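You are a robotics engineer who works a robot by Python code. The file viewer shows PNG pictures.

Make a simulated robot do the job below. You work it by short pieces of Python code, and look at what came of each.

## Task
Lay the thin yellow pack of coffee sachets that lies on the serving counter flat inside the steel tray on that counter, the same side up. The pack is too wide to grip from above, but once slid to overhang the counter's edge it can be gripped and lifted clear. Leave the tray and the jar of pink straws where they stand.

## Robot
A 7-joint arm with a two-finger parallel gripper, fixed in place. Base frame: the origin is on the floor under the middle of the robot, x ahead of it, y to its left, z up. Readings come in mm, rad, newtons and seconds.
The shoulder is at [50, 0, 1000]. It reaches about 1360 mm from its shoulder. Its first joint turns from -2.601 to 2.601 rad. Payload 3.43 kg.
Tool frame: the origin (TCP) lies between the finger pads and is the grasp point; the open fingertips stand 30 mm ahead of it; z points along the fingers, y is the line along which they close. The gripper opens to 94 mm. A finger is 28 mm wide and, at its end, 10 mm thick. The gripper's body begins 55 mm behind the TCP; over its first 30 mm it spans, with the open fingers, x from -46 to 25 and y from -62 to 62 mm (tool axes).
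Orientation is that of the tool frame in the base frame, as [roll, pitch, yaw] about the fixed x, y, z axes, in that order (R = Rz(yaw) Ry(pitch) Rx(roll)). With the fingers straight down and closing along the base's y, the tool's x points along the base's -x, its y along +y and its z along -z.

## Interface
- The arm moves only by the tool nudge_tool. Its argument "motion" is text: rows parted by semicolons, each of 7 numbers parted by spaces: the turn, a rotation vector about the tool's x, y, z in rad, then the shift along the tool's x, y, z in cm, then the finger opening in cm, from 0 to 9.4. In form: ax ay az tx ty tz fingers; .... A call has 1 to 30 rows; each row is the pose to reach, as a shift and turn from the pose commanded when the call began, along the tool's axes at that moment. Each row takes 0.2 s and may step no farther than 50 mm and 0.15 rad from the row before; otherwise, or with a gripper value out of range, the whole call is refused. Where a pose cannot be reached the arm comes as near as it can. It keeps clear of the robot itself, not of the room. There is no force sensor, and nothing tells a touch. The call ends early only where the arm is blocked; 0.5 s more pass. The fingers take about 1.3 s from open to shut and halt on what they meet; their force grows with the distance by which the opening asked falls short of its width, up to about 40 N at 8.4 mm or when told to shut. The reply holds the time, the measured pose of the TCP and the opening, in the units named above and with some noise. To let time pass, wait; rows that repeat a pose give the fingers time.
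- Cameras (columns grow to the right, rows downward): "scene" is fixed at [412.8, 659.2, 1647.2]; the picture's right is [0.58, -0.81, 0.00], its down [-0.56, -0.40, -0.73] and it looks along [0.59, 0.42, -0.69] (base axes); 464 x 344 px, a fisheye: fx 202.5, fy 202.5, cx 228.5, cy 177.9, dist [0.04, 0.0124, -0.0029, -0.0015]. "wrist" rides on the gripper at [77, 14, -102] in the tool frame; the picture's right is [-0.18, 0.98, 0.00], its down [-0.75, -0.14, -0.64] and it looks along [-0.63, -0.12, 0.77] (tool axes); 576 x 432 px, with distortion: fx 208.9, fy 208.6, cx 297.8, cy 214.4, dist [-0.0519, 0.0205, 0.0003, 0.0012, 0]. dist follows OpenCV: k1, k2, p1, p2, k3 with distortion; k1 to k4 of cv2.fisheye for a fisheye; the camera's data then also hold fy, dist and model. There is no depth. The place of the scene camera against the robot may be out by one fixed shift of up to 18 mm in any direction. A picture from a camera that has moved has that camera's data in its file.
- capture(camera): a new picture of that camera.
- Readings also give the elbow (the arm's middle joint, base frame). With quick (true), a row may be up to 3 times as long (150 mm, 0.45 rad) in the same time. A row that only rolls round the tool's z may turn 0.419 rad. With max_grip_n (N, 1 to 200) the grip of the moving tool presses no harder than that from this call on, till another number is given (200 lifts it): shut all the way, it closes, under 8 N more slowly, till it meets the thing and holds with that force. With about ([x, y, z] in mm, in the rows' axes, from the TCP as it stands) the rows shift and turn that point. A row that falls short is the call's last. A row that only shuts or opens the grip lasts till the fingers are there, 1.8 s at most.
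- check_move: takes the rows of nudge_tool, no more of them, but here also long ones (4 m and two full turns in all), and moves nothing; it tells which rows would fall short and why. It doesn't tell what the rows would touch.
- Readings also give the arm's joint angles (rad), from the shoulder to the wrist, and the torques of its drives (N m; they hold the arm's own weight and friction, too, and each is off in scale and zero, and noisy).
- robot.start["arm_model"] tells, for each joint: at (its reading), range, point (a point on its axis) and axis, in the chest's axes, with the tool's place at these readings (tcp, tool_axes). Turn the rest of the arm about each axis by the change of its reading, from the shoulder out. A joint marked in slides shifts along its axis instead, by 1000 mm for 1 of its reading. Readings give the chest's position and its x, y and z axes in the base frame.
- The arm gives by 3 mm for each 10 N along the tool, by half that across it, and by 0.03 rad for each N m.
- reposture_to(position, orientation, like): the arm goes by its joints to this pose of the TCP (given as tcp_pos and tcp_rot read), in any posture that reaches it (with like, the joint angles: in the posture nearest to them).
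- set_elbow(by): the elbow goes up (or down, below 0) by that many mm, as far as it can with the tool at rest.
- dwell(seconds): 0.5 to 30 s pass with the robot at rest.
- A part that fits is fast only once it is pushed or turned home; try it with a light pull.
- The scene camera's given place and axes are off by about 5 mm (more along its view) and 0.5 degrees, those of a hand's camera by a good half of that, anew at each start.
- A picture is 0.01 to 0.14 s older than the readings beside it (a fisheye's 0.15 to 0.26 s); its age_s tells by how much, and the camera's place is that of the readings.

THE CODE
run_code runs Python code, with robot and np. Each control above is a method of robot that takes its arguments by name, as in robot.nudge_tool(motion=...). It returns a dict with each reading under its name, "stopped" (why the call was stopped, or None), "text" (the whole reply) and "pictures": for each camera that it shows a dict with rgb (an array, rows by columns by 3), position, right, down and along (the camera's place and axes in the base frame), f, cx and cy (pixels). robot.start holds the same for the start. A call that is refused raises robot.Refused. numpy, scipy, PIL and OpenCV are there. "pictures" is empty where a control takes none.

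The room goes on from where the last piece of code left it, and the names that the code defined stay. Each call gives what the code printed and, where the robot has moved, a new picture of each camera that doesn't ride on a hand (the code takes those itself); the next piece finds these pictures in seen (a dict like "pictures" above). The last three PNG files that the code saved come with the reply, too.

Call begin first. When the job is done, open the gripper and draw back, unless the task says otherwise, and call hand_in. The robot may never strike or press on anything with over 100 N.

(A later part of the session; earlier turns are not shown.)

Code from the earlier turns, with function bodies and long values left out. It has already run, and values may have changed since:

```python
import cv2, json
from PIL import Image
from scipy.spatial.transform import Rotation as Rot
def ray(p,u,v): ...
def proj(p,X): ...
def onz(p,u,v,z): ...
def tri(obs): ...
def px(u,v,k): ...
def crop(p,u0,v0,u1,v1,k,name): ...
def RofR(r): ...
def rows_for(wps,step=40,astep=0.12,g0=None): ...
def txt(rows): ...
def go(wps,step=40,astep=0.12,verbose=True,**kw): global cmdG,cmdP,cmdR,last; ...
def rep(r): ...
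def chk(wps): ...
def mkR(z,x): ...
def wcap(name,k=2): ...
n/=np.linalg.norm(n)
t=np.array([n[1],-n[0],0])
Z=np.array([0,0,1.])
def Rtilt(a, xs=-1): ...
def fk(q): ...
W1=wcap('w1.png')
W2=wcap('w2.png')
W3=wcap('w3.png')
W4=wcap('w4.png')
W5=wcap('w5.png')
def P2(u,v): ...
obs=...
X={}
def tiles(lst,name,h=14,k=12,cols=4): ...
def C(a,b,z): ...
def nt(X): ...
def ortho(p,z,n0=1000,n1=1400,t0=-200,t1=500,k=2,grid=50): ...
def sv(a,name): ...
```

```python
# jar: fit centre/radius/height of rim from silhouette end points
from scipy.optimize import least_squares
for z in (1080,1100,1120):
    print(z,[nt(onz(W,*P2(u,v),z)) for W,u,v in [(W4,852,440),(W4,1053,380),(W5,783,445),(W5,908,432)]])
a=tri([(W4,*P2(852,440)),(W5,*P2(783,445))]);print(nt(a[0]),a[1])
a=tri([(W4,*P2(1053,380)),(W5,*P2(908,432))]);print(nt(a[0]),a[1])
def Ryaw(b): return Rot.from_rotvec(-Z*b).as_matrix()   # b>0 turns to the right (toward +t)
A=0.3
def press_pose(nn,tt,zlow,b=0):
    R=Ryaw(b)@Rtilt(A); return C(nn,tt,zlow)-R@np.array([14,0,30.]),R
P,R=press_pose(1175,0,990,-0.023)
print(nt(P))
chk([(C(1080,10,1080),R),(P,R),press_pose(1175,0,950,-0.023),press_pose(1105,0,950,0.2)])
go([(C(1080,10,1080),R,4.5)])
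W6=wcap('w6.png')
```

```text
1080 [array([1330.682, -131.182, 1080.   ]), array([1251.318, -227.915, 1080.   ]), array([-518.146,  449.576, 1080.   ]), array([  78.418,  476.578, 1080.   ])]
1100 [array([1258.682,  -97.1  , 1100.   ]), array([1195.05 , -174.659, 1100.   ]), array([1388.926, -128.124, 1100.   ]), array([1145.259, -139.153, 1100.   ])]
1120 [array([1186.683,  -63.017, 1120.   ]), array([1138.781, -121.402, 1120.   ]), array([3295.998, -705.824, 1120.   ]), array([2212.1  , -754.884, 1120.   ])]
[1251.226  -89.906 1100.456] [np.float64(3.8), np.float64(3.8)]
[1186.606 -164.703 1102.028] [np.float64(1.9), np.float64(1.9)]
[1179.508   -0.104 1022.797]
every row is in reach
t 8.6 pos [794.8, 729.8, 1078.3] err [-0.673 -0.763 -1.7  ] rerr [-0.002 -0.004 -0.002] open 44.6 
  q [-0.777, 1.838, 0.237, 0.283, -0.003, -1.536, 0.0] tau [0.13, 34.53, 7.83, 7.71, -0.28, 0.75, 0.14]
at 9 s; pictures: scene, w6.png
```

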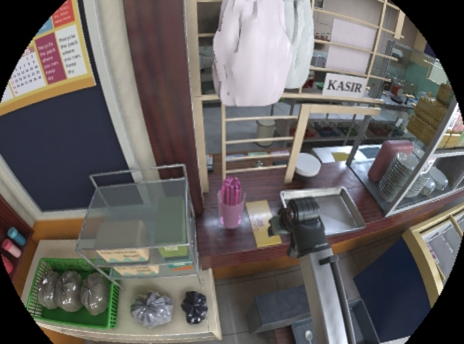

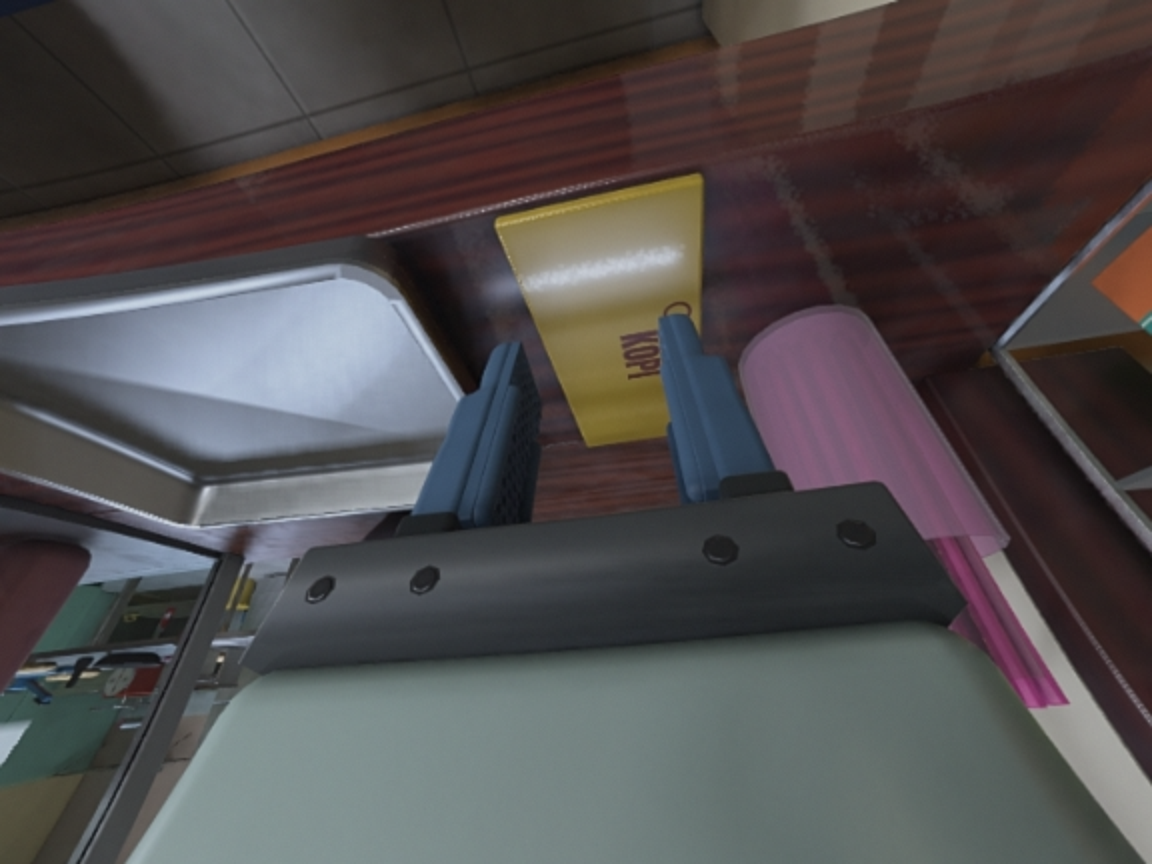

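```python
go([press_pose(1170,0,995,-0.023)])
W7=wcap('w7.png')
go([press_pose(1170,0,970,-0.023)],step=15)
for zl in (966,963,961,959,957.5):
    print(zl,end=' ');go([press_pose(1170,0,zl,-0.023)])
W8=wcap('w8.png')
```

```text
t 9.6 pos [857.6, 801.7, 1025.6] err [ 0.018 -0.81  -2.197] rerr [-0.005 -0.001 -0.001] open 44.6 
  q [-0.782, 1.768, 0.279, 0.323, -0.005, -1.473, 0.007] tau [0.65, 38.39, 5.78, 6.88, -0.16, 0.97, 0.26]
t 10.5 pos [857.8, 801.0, 1000.9] err [ 0.218 -1.51  -1.897] rerr [-0.005  0.    -0.001] open 44.6 
  q [-0.782, 1.747, 0.276, 0.319, -0.005, -1.45, 0.005] tau [0.4, 39.05, 5.41, 6.46, -0.16, 0.88, 0.2]
966 t 11.0 pos [858.2, 801.5, 996.1] err [ 0.618 -1.01  -2.697] rerr [-0.005  0.    -0.001] open 44.6 
  q [-0.784, 1.744, 0.276, 0.319, -0.005, -1.447, 0.007] tau [0.65, 38.3, 5.21, 6.68, -0.2, 0.96, 0.2]
963 t 11.5 pos [857.6, 801.9, 995.8] err [ 0.018 -0.61   0.003] rerr [-0.005  0.    -0.001] open 44.6 
  q [-0.784, 1.742, 0.276, 0.319, -0.005, -1.445, 0.007] tau [0.39, 38.48, 5.31, 6.38, -0.13, 0.92, 0.24]
961 t 12.0 pos [857.5, 801.0, 992.6] err [-0.082 -1.51  -1.197] rerr [-0.005  0.    -0.001] open 44.6 
  q [-0.782, 1.74, 0.276, 0.319, -0.005, -1.443, 0.007] tau [0.9, 38.14, 5.09, 6.92, -0.11, 0.94, 0.17]
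959 t 12.6 pos [857.9, 802.3, 990.0] err [ 0.318 -0.21  -1.797] rerr [-0.005  0.    -0.001] open 44.6 
  q [-0.784, 1.738, 0.276, 0.319, -0.005, -1.442, 0.007] tau [0.58, 37.93, 4.97, 6.33, -0.17, 0.94, 0.16]
957.5 t 12.9 pos [857.9, 802.2, 989.7] err [ 0.318 -0.31  -0.597] rerr [-0.005  0.    -0.001] open 44.6 
  q [-0.784, 1.738, 0.276, 0.319, -0.005, -1.442, 0.007] tau [0.92, 35.57, 4.74, 6.26, -0.1, 0.86, 0.23]
at 13 s; pictures: scene, w7.png, w8.png
```

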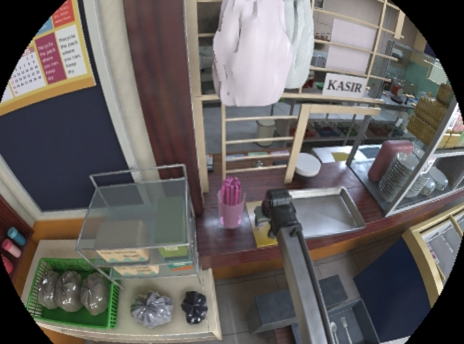

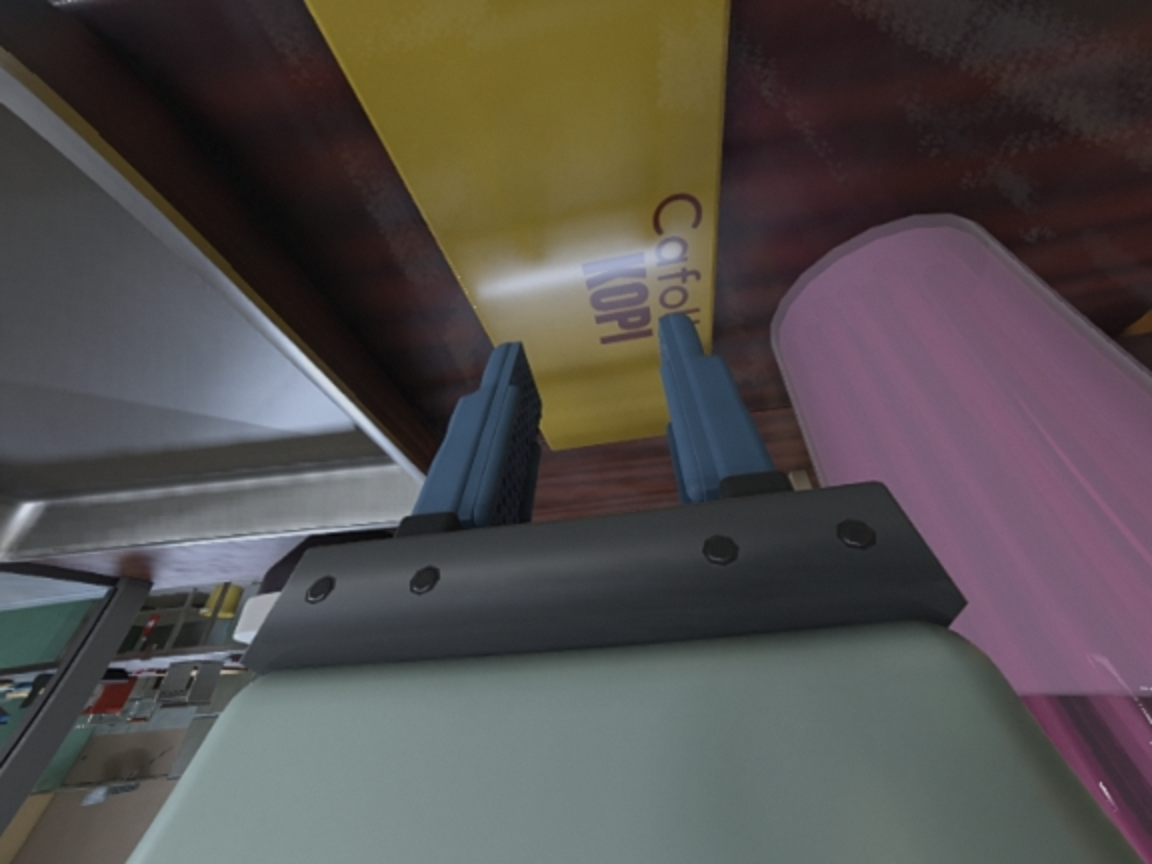

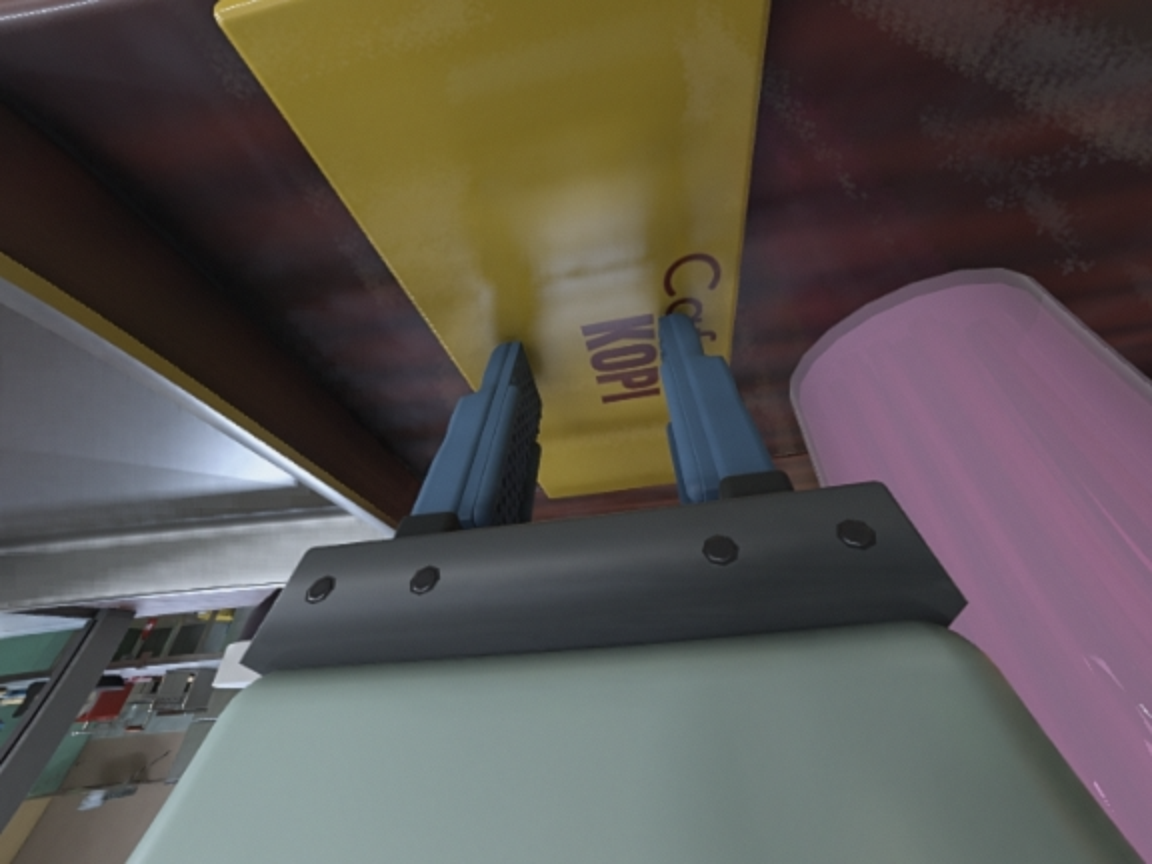

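```python
go([press_pose(1170,0,956,-0.023)])
go([press_pose(1150,0,956,0.03)],step=5)
W9=wcap('w9.png')
```

```text
t 13.2 pos [857.9, 802.2, 989.6] err [ 0.318 -0.31   0.803] rerr [-0.005  0.001 -0.   ] open 44.6 
  q [-0.784, 1.738, 0.276, 0.319, -0.003, -1.44, 0.007] tau [0.99, 31.97, 3.88, 5.33, -0.1, 0.69, 0.19]
t 14.7 pos [843.4, 788.4, 989.8] err [ 0.26  -0.271  1.003] rerr [0.001 0.002 0.003] open 44.6 
  q [-0.785, 1.74, 0.265, 0.309, -0.017, -1.443, 0.059] tau [0.73, 31.49, 3.8, 5.38, -0.13, 0.41, 0.26]
at 15 s; pictures: scene, w9.png
```

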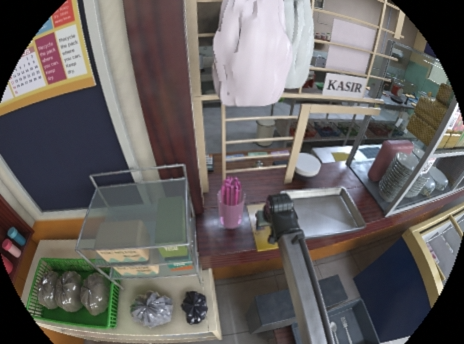

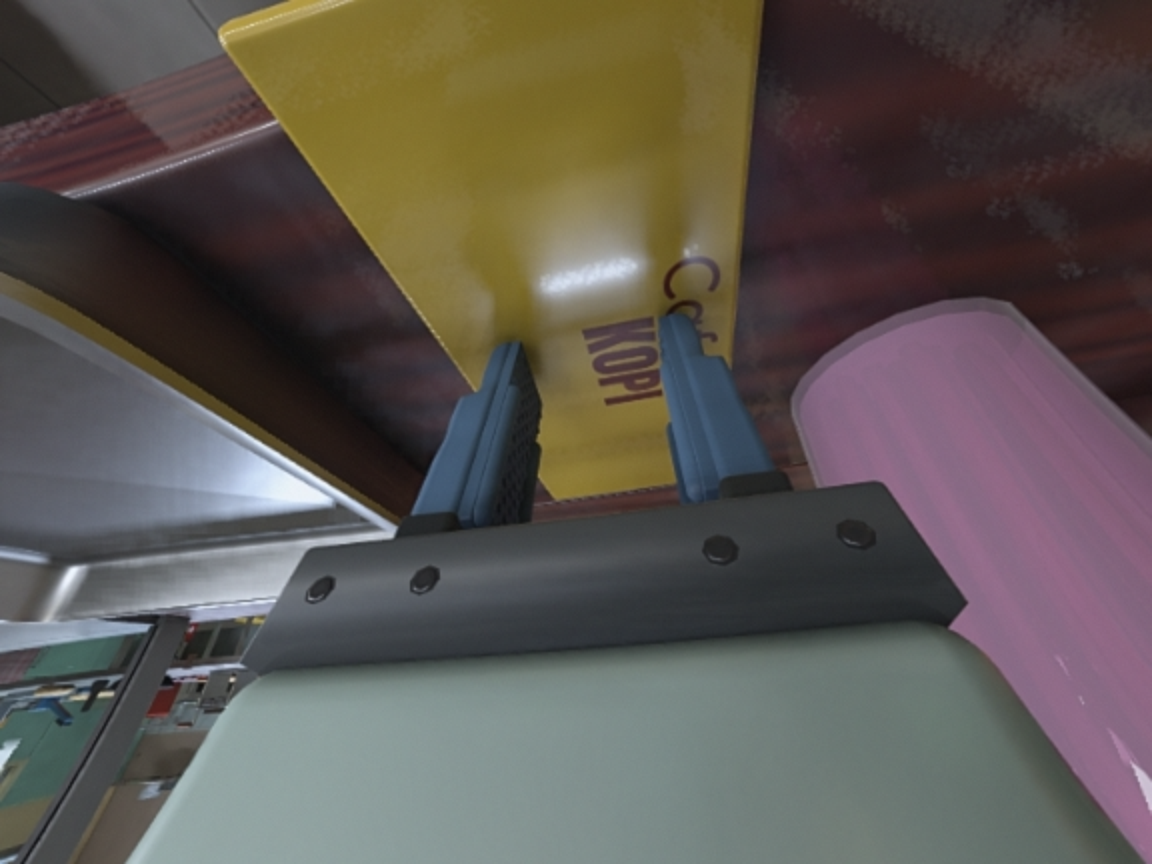

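```python
go([press_pose(1098,3,956,0.22)],step=5)
W10=wcap('w10.png')
go([press_pose(1098,3,975,0.22)],step=6)
go([press_pose(1085,3,1060,0.22)])
W11=wcap('w11.png')
sv(ortho(W11,957,n0=950,n1=1300,t0=-200,t1=250),'o1.png')
```

```text
t 17.3 pos [807.3, 750.4, 991.5] err [-0.42   0.14   2.703] rerr [ 0.003 -0.004  0.004] open 44.6 
  q [-0.796, 1.749, 0.241, 0.283, -0.077, -1.454, 0.257] tau [1.15, 30.54, 2.42, 4.09, -0.16, 0.27, 0.17]
t 18.4 pos [807.6, 750.3, 1007.6] err [-0.12   0.04  -0.197] rerr [ 0.001 -0.003  0.005] open 44.6 
  q [-0.794, 1.765, 0.243, 0.284, -0.077, -1.471, 0.257] tau [0.66, 35.3, 6.58, 7.6, -0.19, 0.8, 0.16]
t 19.5 pos [796.5, 740.8, 1092.8] err [-1.727 -0.579  0.003] rerr [ 0.002 -0.002  0.006] open 44.6 
  q [-0.796, 1.848, 0.246, 0.288, -0.077, -1.555, 0.25] tau [0.39, 35.67, 10.54, 9.85, -0.23, 0.81, 0.22]
at 19 s; pictures: scene, w10.png, w11.png, o1.png
```

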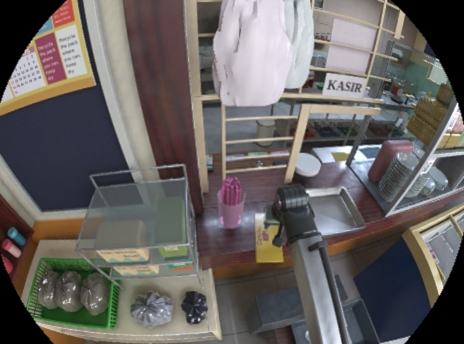

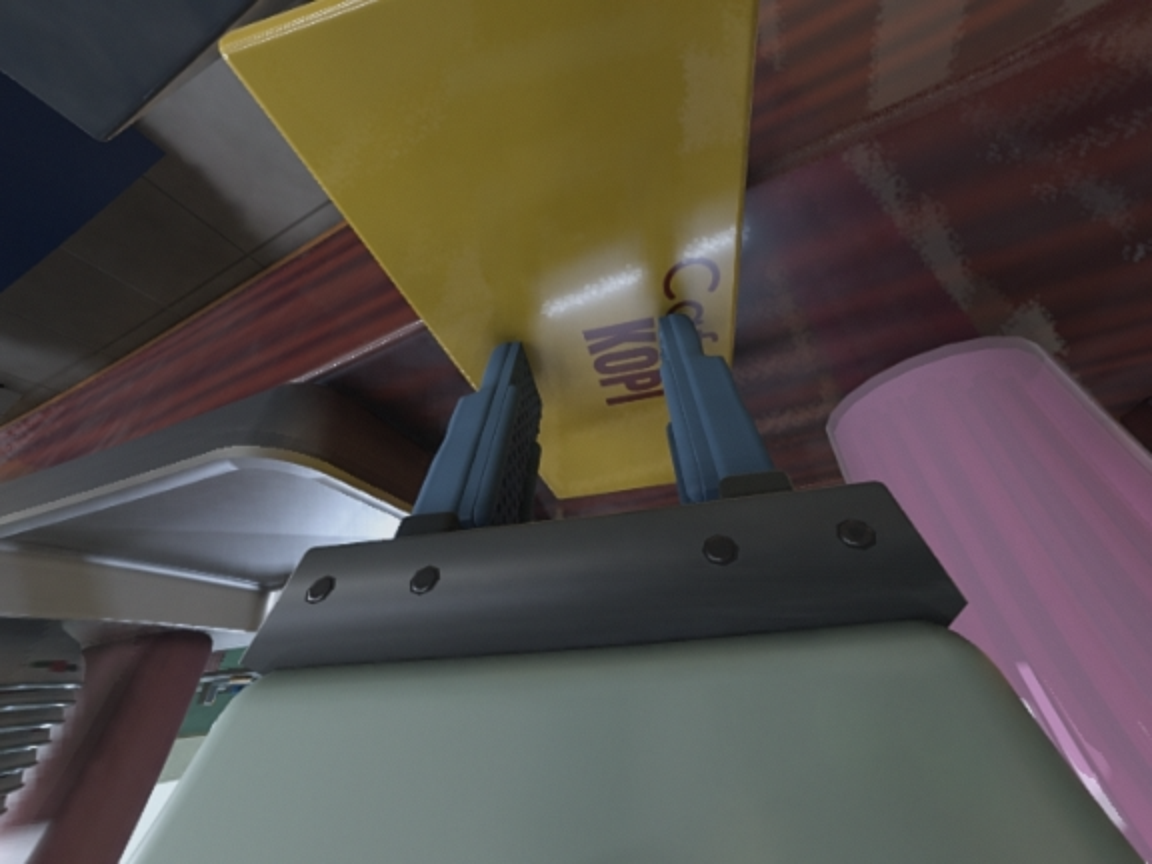

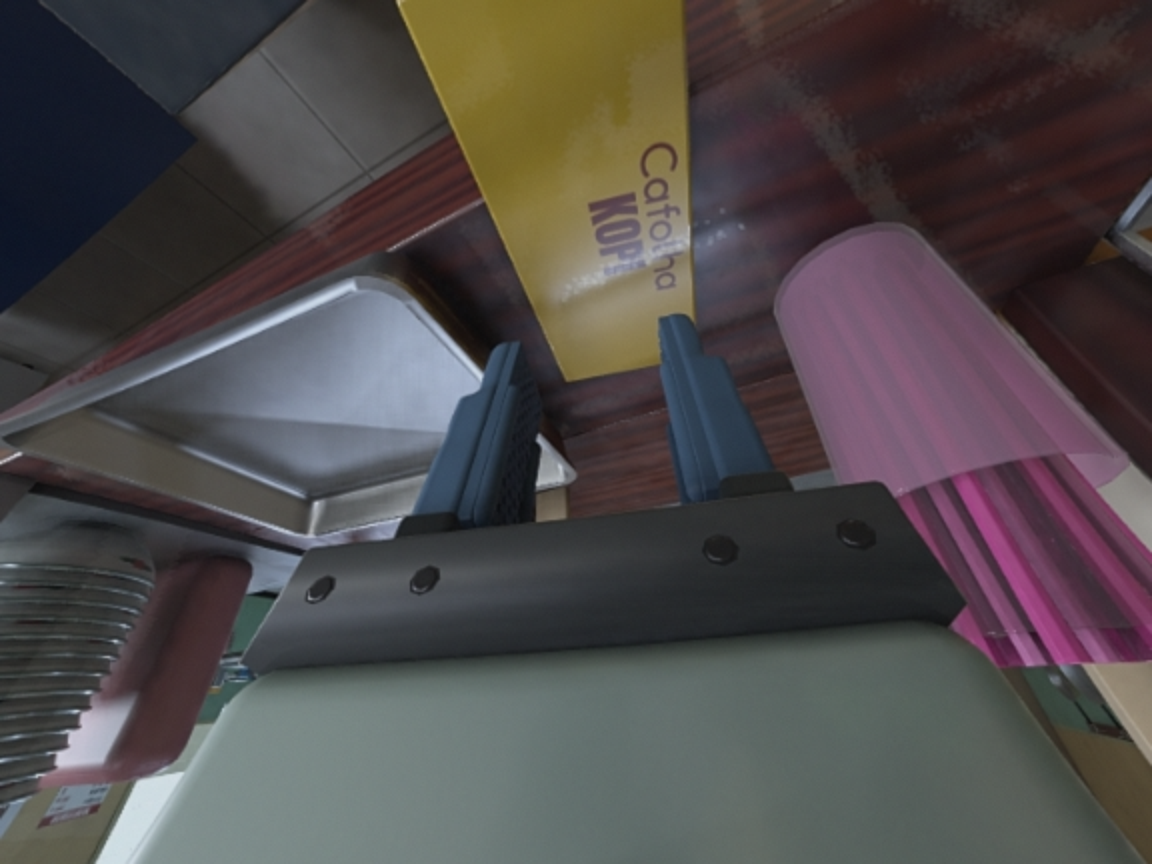

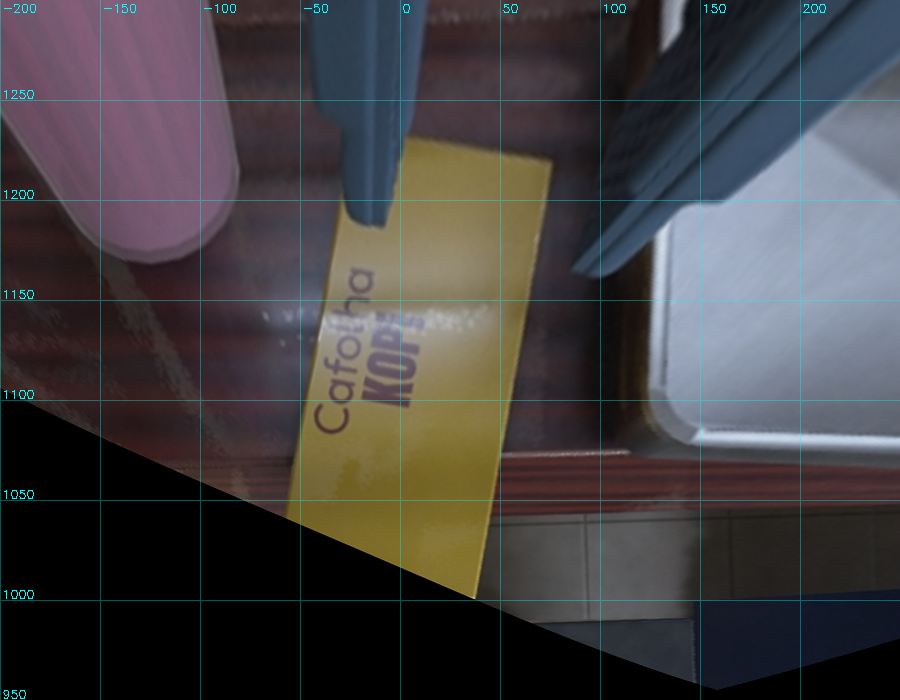

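```python
go([(C(960,-15,1090),Ryaw(0.2)@Rtilt(0.6))])
W12=wcap('w12.png')
sv(ortho(W12,957,n0=950,n1=1300,t0=-200,t1=250),'o1.png')
def Rlev(b,pitch=0):  # tool z level, yawed b to the right of n, pitched down; camera on its right
    return Ryaw(b)@mkR(n*np.cos(pitch)-Z*np.sin(pitch),t)
B=0.175
chk([(C(900,-30,1060),Rlev(B,0.6)),(C(900,-30,1010),Rlev(B,0)),(C(900,-30,953),Rlev(B,0)),(C(1025,-10,953),Rlev(B,0))])
```

```text
t 20.8 pos [691.6, 666.7, 1091.6] err [ 0.834 -0.134  1.6  ] rerr [-0.001 -0.005  0.001] open 44.6 
  q [-0.84, 1.874, 0.157, 0.197, -0.171, -1.295, 0.284] tau [1.01, 28.73, 11.0, 9.97, -0.35, 1.04, 0.18]
every row is in reach
at 21 s; pictures: scene, w12.png, o1.png
```

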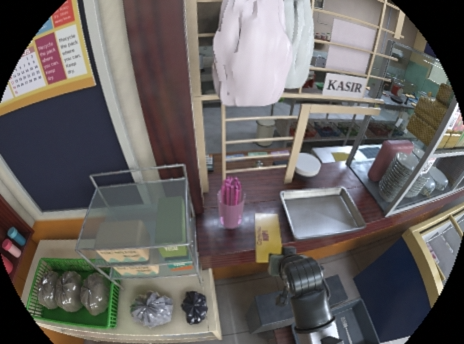

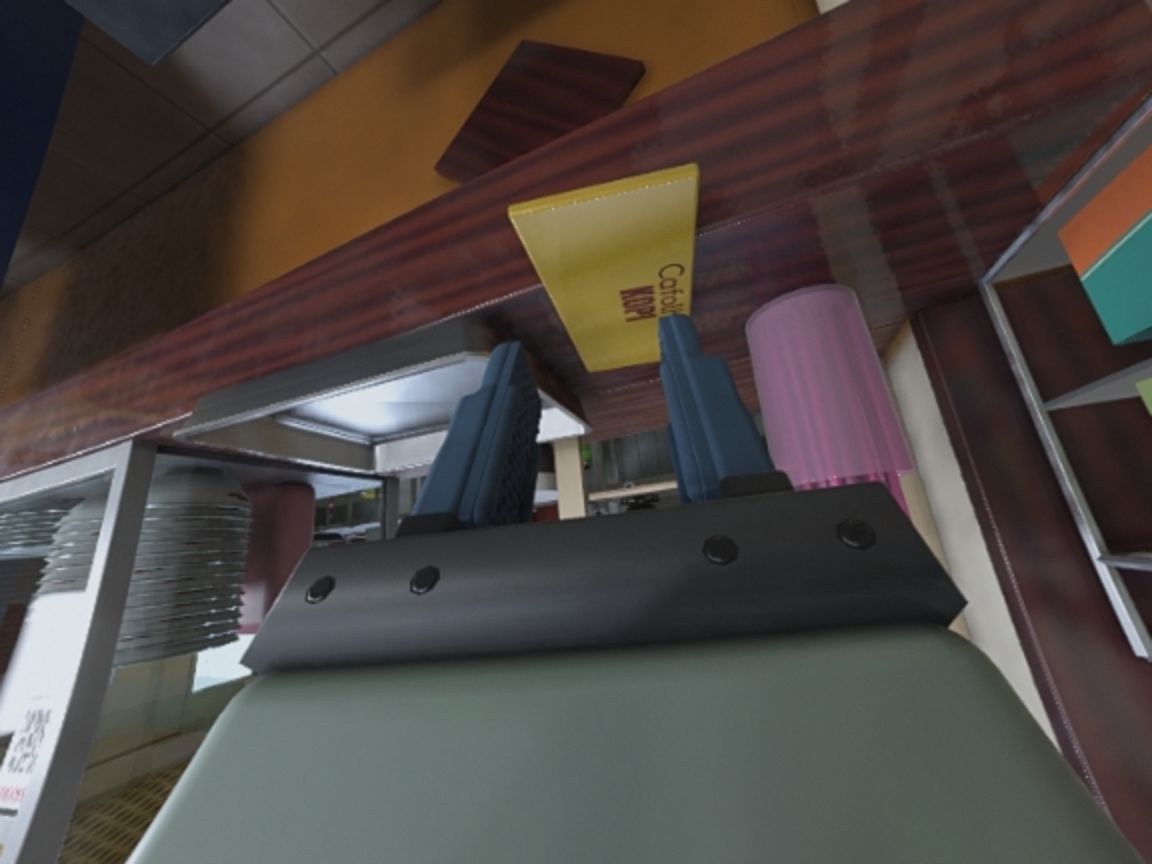

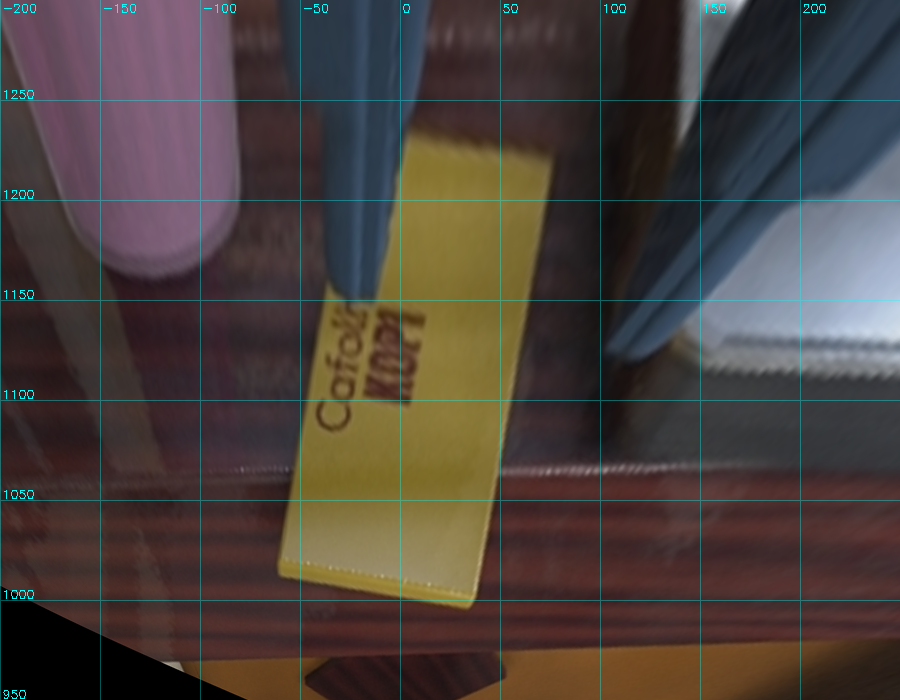

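```python
E=C(1010,-11.5,953.3);dz=Rlev(B)[:,2]
go([(E-110*dz+107*Z,Rlev(B,0.6)),(E-110*dz+55*Z,Rlev(B,0))],astep=0.1)
W13=wcap('w13.png')
go([(E-80*dz,Rlev(B,0),4.0)],step=20)
W14=wcap('w14.png')
```

```text
t 25.9 pos [638.1, 637.2, 1006.4] err [ 0.614 -1.218 -1.9  ] rerr [ 0.    -0.002  0.005] open 44.6 
  q [-0.899, 1.581, 0.068, 0.106, -1.536, -0.318, -0.038] tau [0.14, 25.29, -0.98, 2.4, -0.55, 0.62, 0.23]
t 27.0 pos [662.6, 655.6, 954.5] err [-0.027  0.812  1.2  ] rerr [ 0.002 -0.002  0.003] open 39.7 
  q [-0.887, 1.503, 0.084, 0.12, -1.791, -0.312, 0.229] tau [0.11, 26.55, -4.69, -0.2, -0.5, 0.26, 0.14]
at 27 s; pictures: scene, w13.png, w14.png
```

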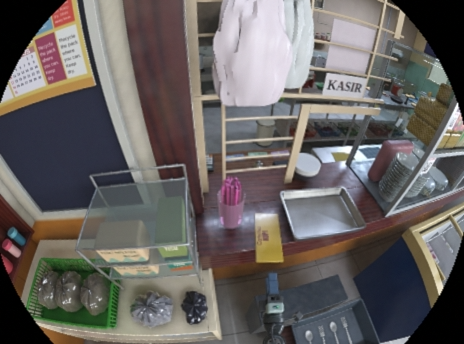

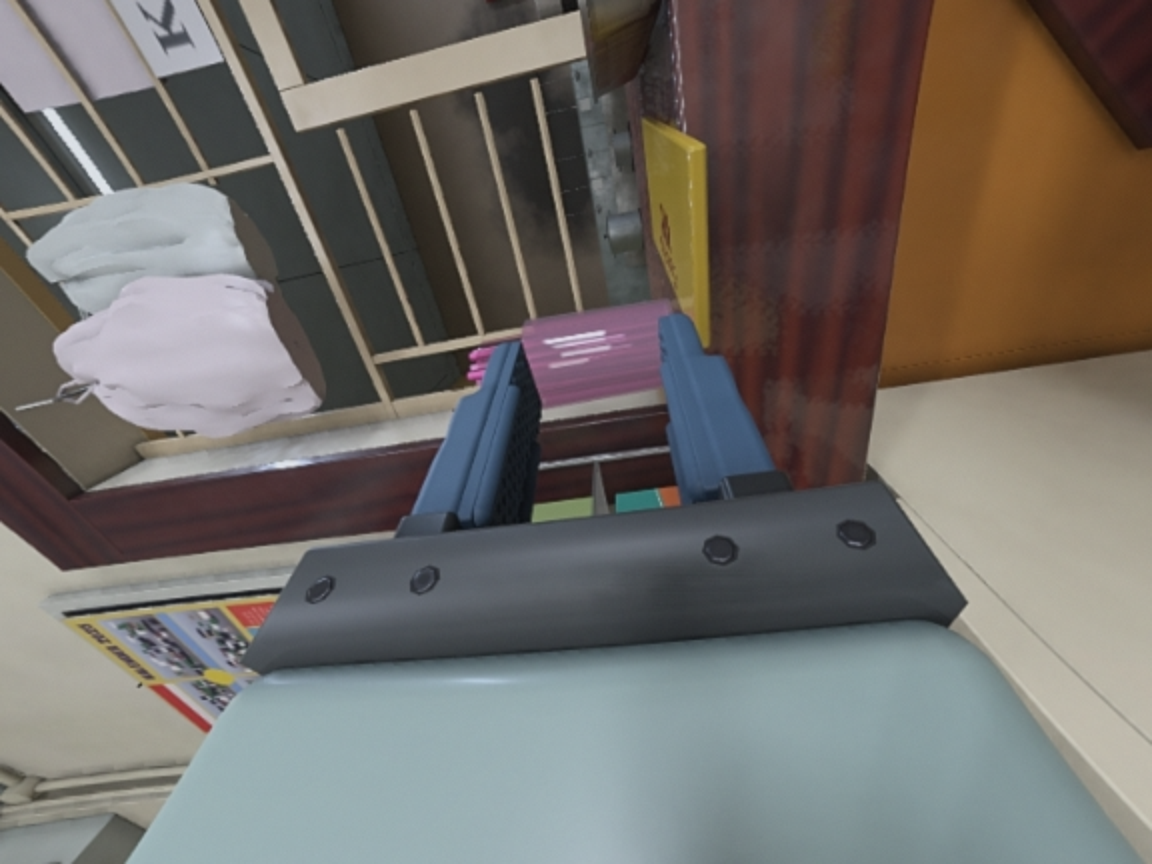

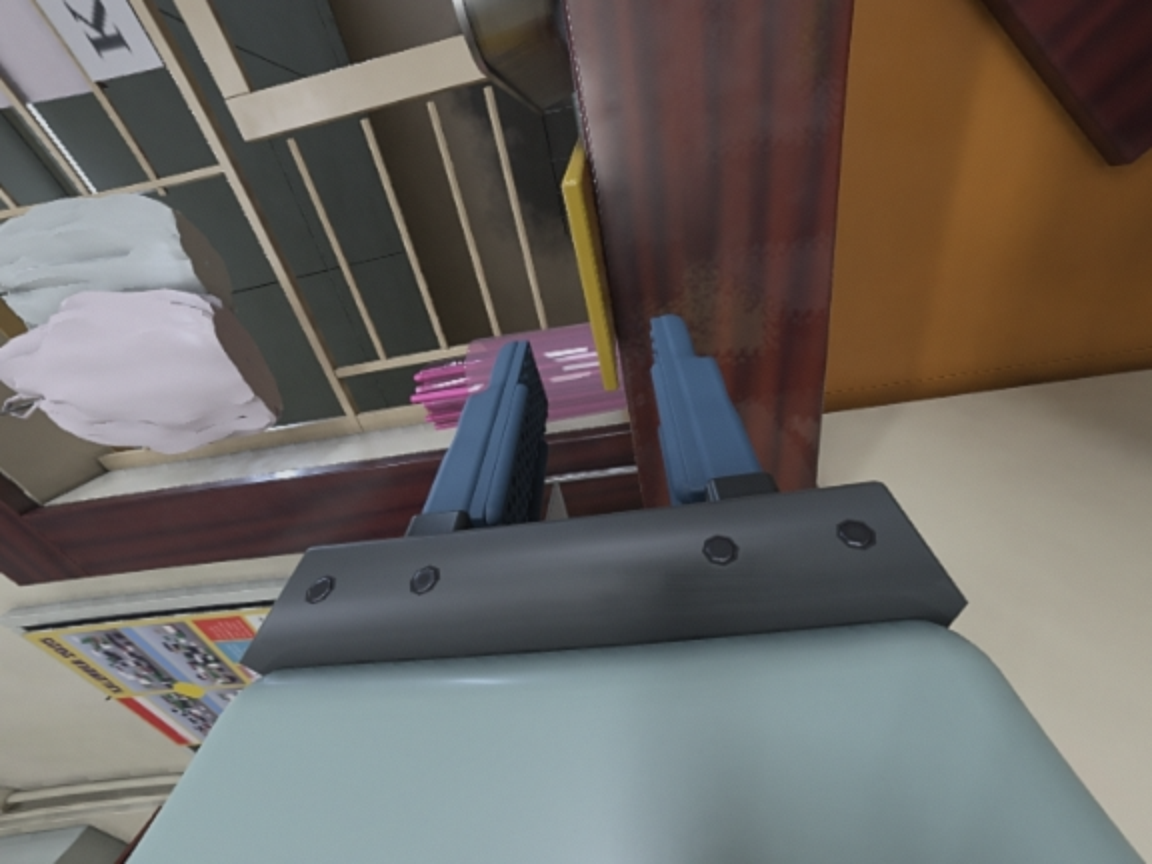

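```python
for k,o in dict(nr_top=[(W14,*P2(563,187)),(W13,*P2(693,151)),(W12,*P2(511,219))],nr_bot=[(W14,*P2(579,184)),(W13,*P2(706,148)),(W12,*P2(508,208))],
  nl_top=[(W14,*P2(605,390)),(W12,*P2(698,176))],nl_bot=[(W14,*P2(618,389)),(W12,*P2(696,163)),(W13,*P2(710,346))]).items():
    a=tri(o);print(k,nt(a[0]),a[1])
go([(E-30*dz,Rlev(B,0),4.0)],step=15)
W15=wcap('w15.png',k=2)
crop(W15,220,40,400,280,5,'c.png')
```

```text
nr_top [1004.106   38.119  956.981] [np.float64(1.4), np.float64(1.8), np.float64(0.7)]
nr_bot [1002.246   38.209  951.103] [np.float64(1.1), np.float64(1.4), np.float64(0.4)]
nl_top [1020.497  -59.944  958.318] [np.float64(0.9), np.float64(0.9)]
nl_bot [1020.137  -59.308  950.559] [np.float64(1.1), np.float64(2.0), np.float64(2.1)]
t 28.3 pos [703.5, 682.0, 955.9] err [-1.028 -0.069  2.6  ] rerr [ 0.002 -0.001  0.005] open 39.7 
  q [-0.866, 1.51, 0.108, 0.145, -1.782, -0.291, 0.22] tau [0.2, 27.19, -4.39, 0.39, -0.62, 0.37, 0.22]
at 28 s; pictures: scene, w15.png, c.png
```

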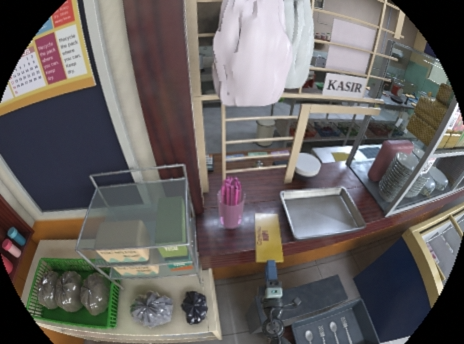

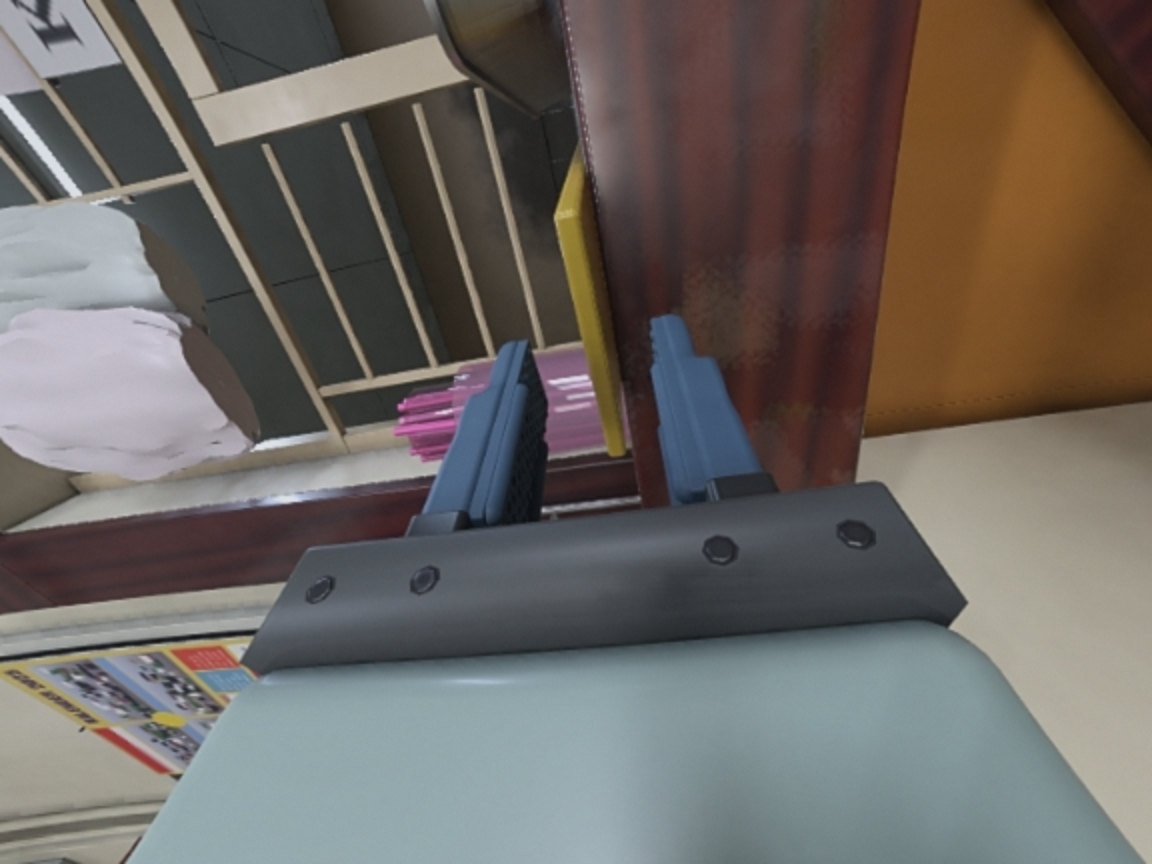

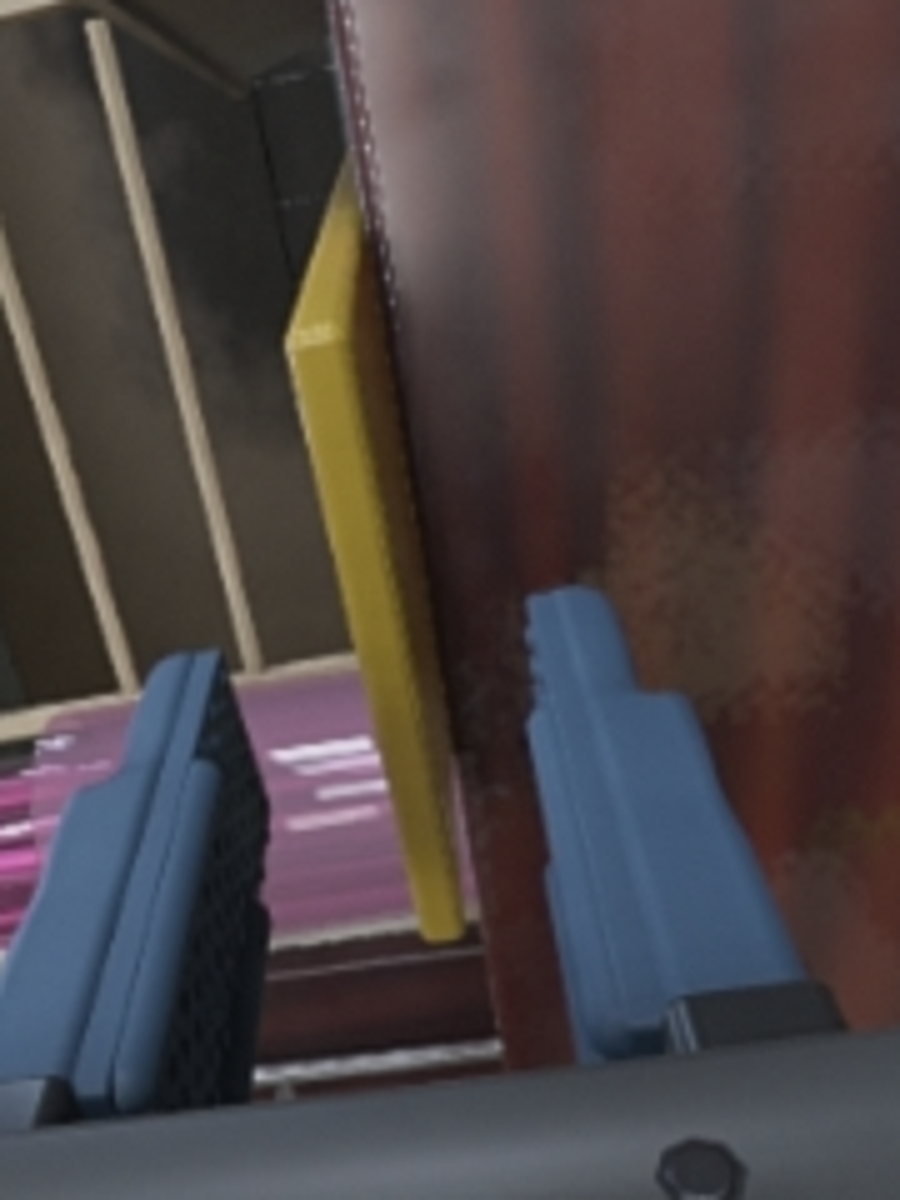

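```python
G0=E+14*dz+0.2*Z
go([(G0,Rlev(B,0),2.4)],step=10)
W16=wcap('w16.png')
go([(G0,Rlev(B,0),0.0)],max_grip_n=25)
r=robot.dwell(seconds=0.8);rep(r)
W17=wcap('w17.png')
```

```text
t 29.9 pos [740.0, 706.5, 954.3] err [-1.401  0.423  0.8  ] rerr [ 0.001 -0.003 -0.004] open 23.7 
  q [-0.852, 1.513, 0.129, 0.166, -1.773, -0.283, 0.209] tau [0.29, 29.24, -4.27, 0.35, -0.57, 0.34, 0.25]
t 31.1 pos [740.0, 706.5, 954.2] err [-1.401  0.423  0.7  ] rerr [ 0.001 -0.003 -0.002] open 12.1 
  q [-0.853, 1.513, 0.129, 0.166, -1.775, -0.283, 0.211] tau [0.94, 28.92, -3.84, 0.71, -0.65, 0.29, 0.2]
t 31.9 pos [740.0, 706.5, 954.1] err [-1.401  0.423  0.6  ] rerr [ 0.001 -0.003 -0.004] open 12.0 
  q [-0.853, 1.513, 0.129, 0.166, -1.775, -0.284, 0.211] tau [0.78, 29.79, -4.38, 0.6, -0.56, 0.38, 0.21]
at 32 s; pictures: scene, w16.png, w17.png
```

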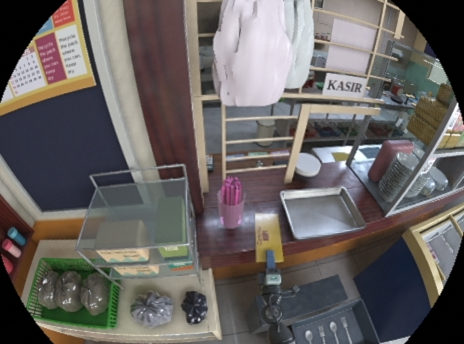

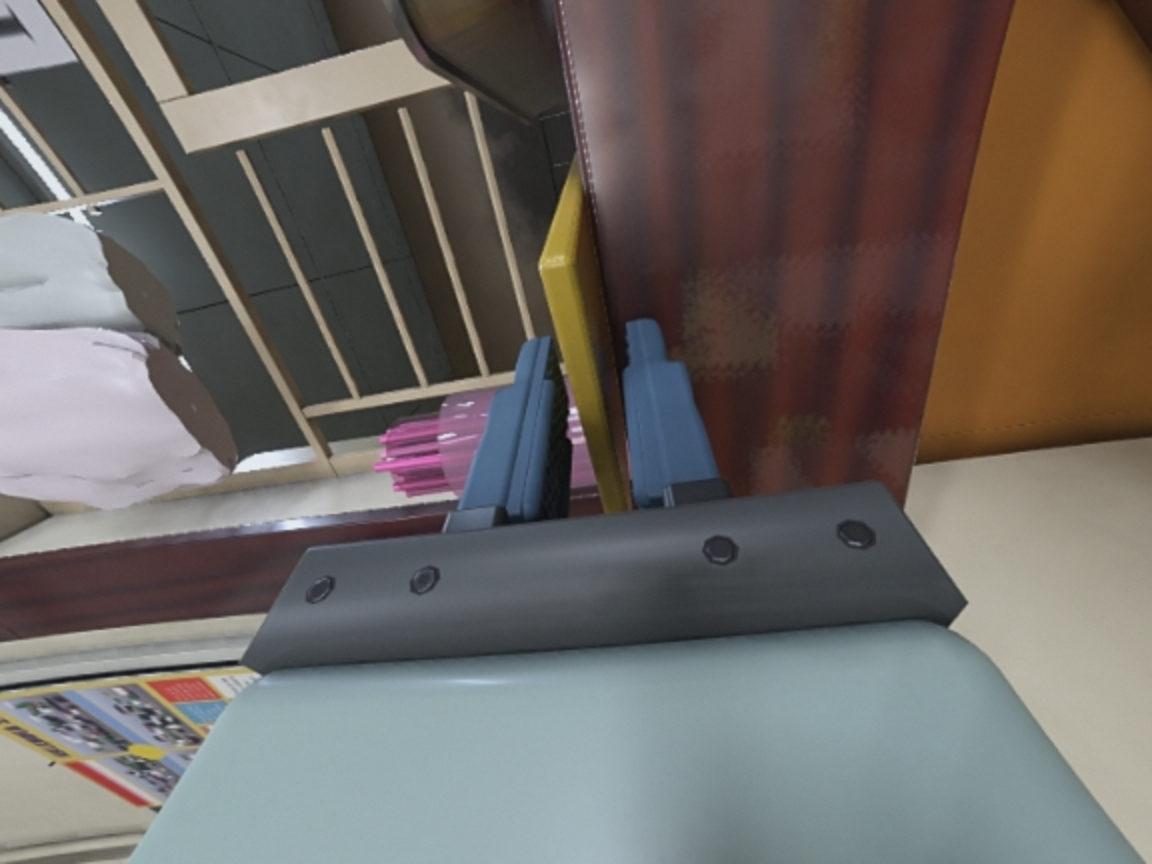

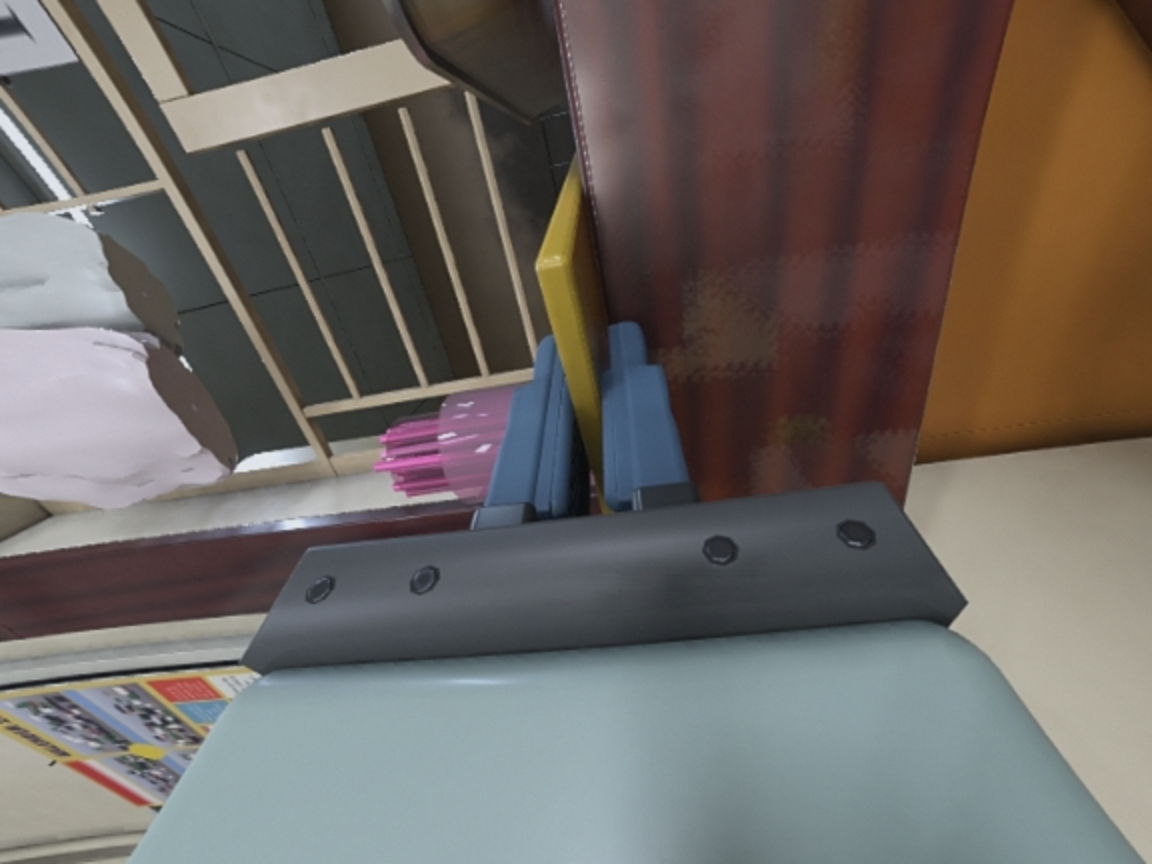

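```python
def tool2w(r,X): return np.array(r['tcp_pos'])+np.atleast_2d(X)@RofR(r).T
def cropmark(p,u0,v0,u1,v1,k,name,pts=(),col=(0,255,255)):
    a=cv2.resize(p['rgb'][v0:v1,u0:u1],None,fx=k,fy=k,interpolation=cv2.INTER_CUBIC)
    if len(pts):
        for u,v in proj(p,pts): cv2.drawMarker(a,(int((u-u0+.5)*k),int((v-v0+.5)*k)),col,cv2.MARKER_CROSS,10,1)
    if name: sv(a,name)
    return a
pts=tool2w(r,[[14,y,z] for y in(-6,6) for z in (30,15,0,-15,-30)]+[[51,y,-14] for y in(-3.3,3.3)])
a=cropmark(W17,235,70,355,270,5,None,pts);b=cropmark(W16,235,70,355,270,5,None)
sv(np.hstack([b,a]),'c.png')
cropmark(W4,235,140,355,270,7,'c2.png');
```

```text
at 32 s; pictures: c.png, c2.png
```

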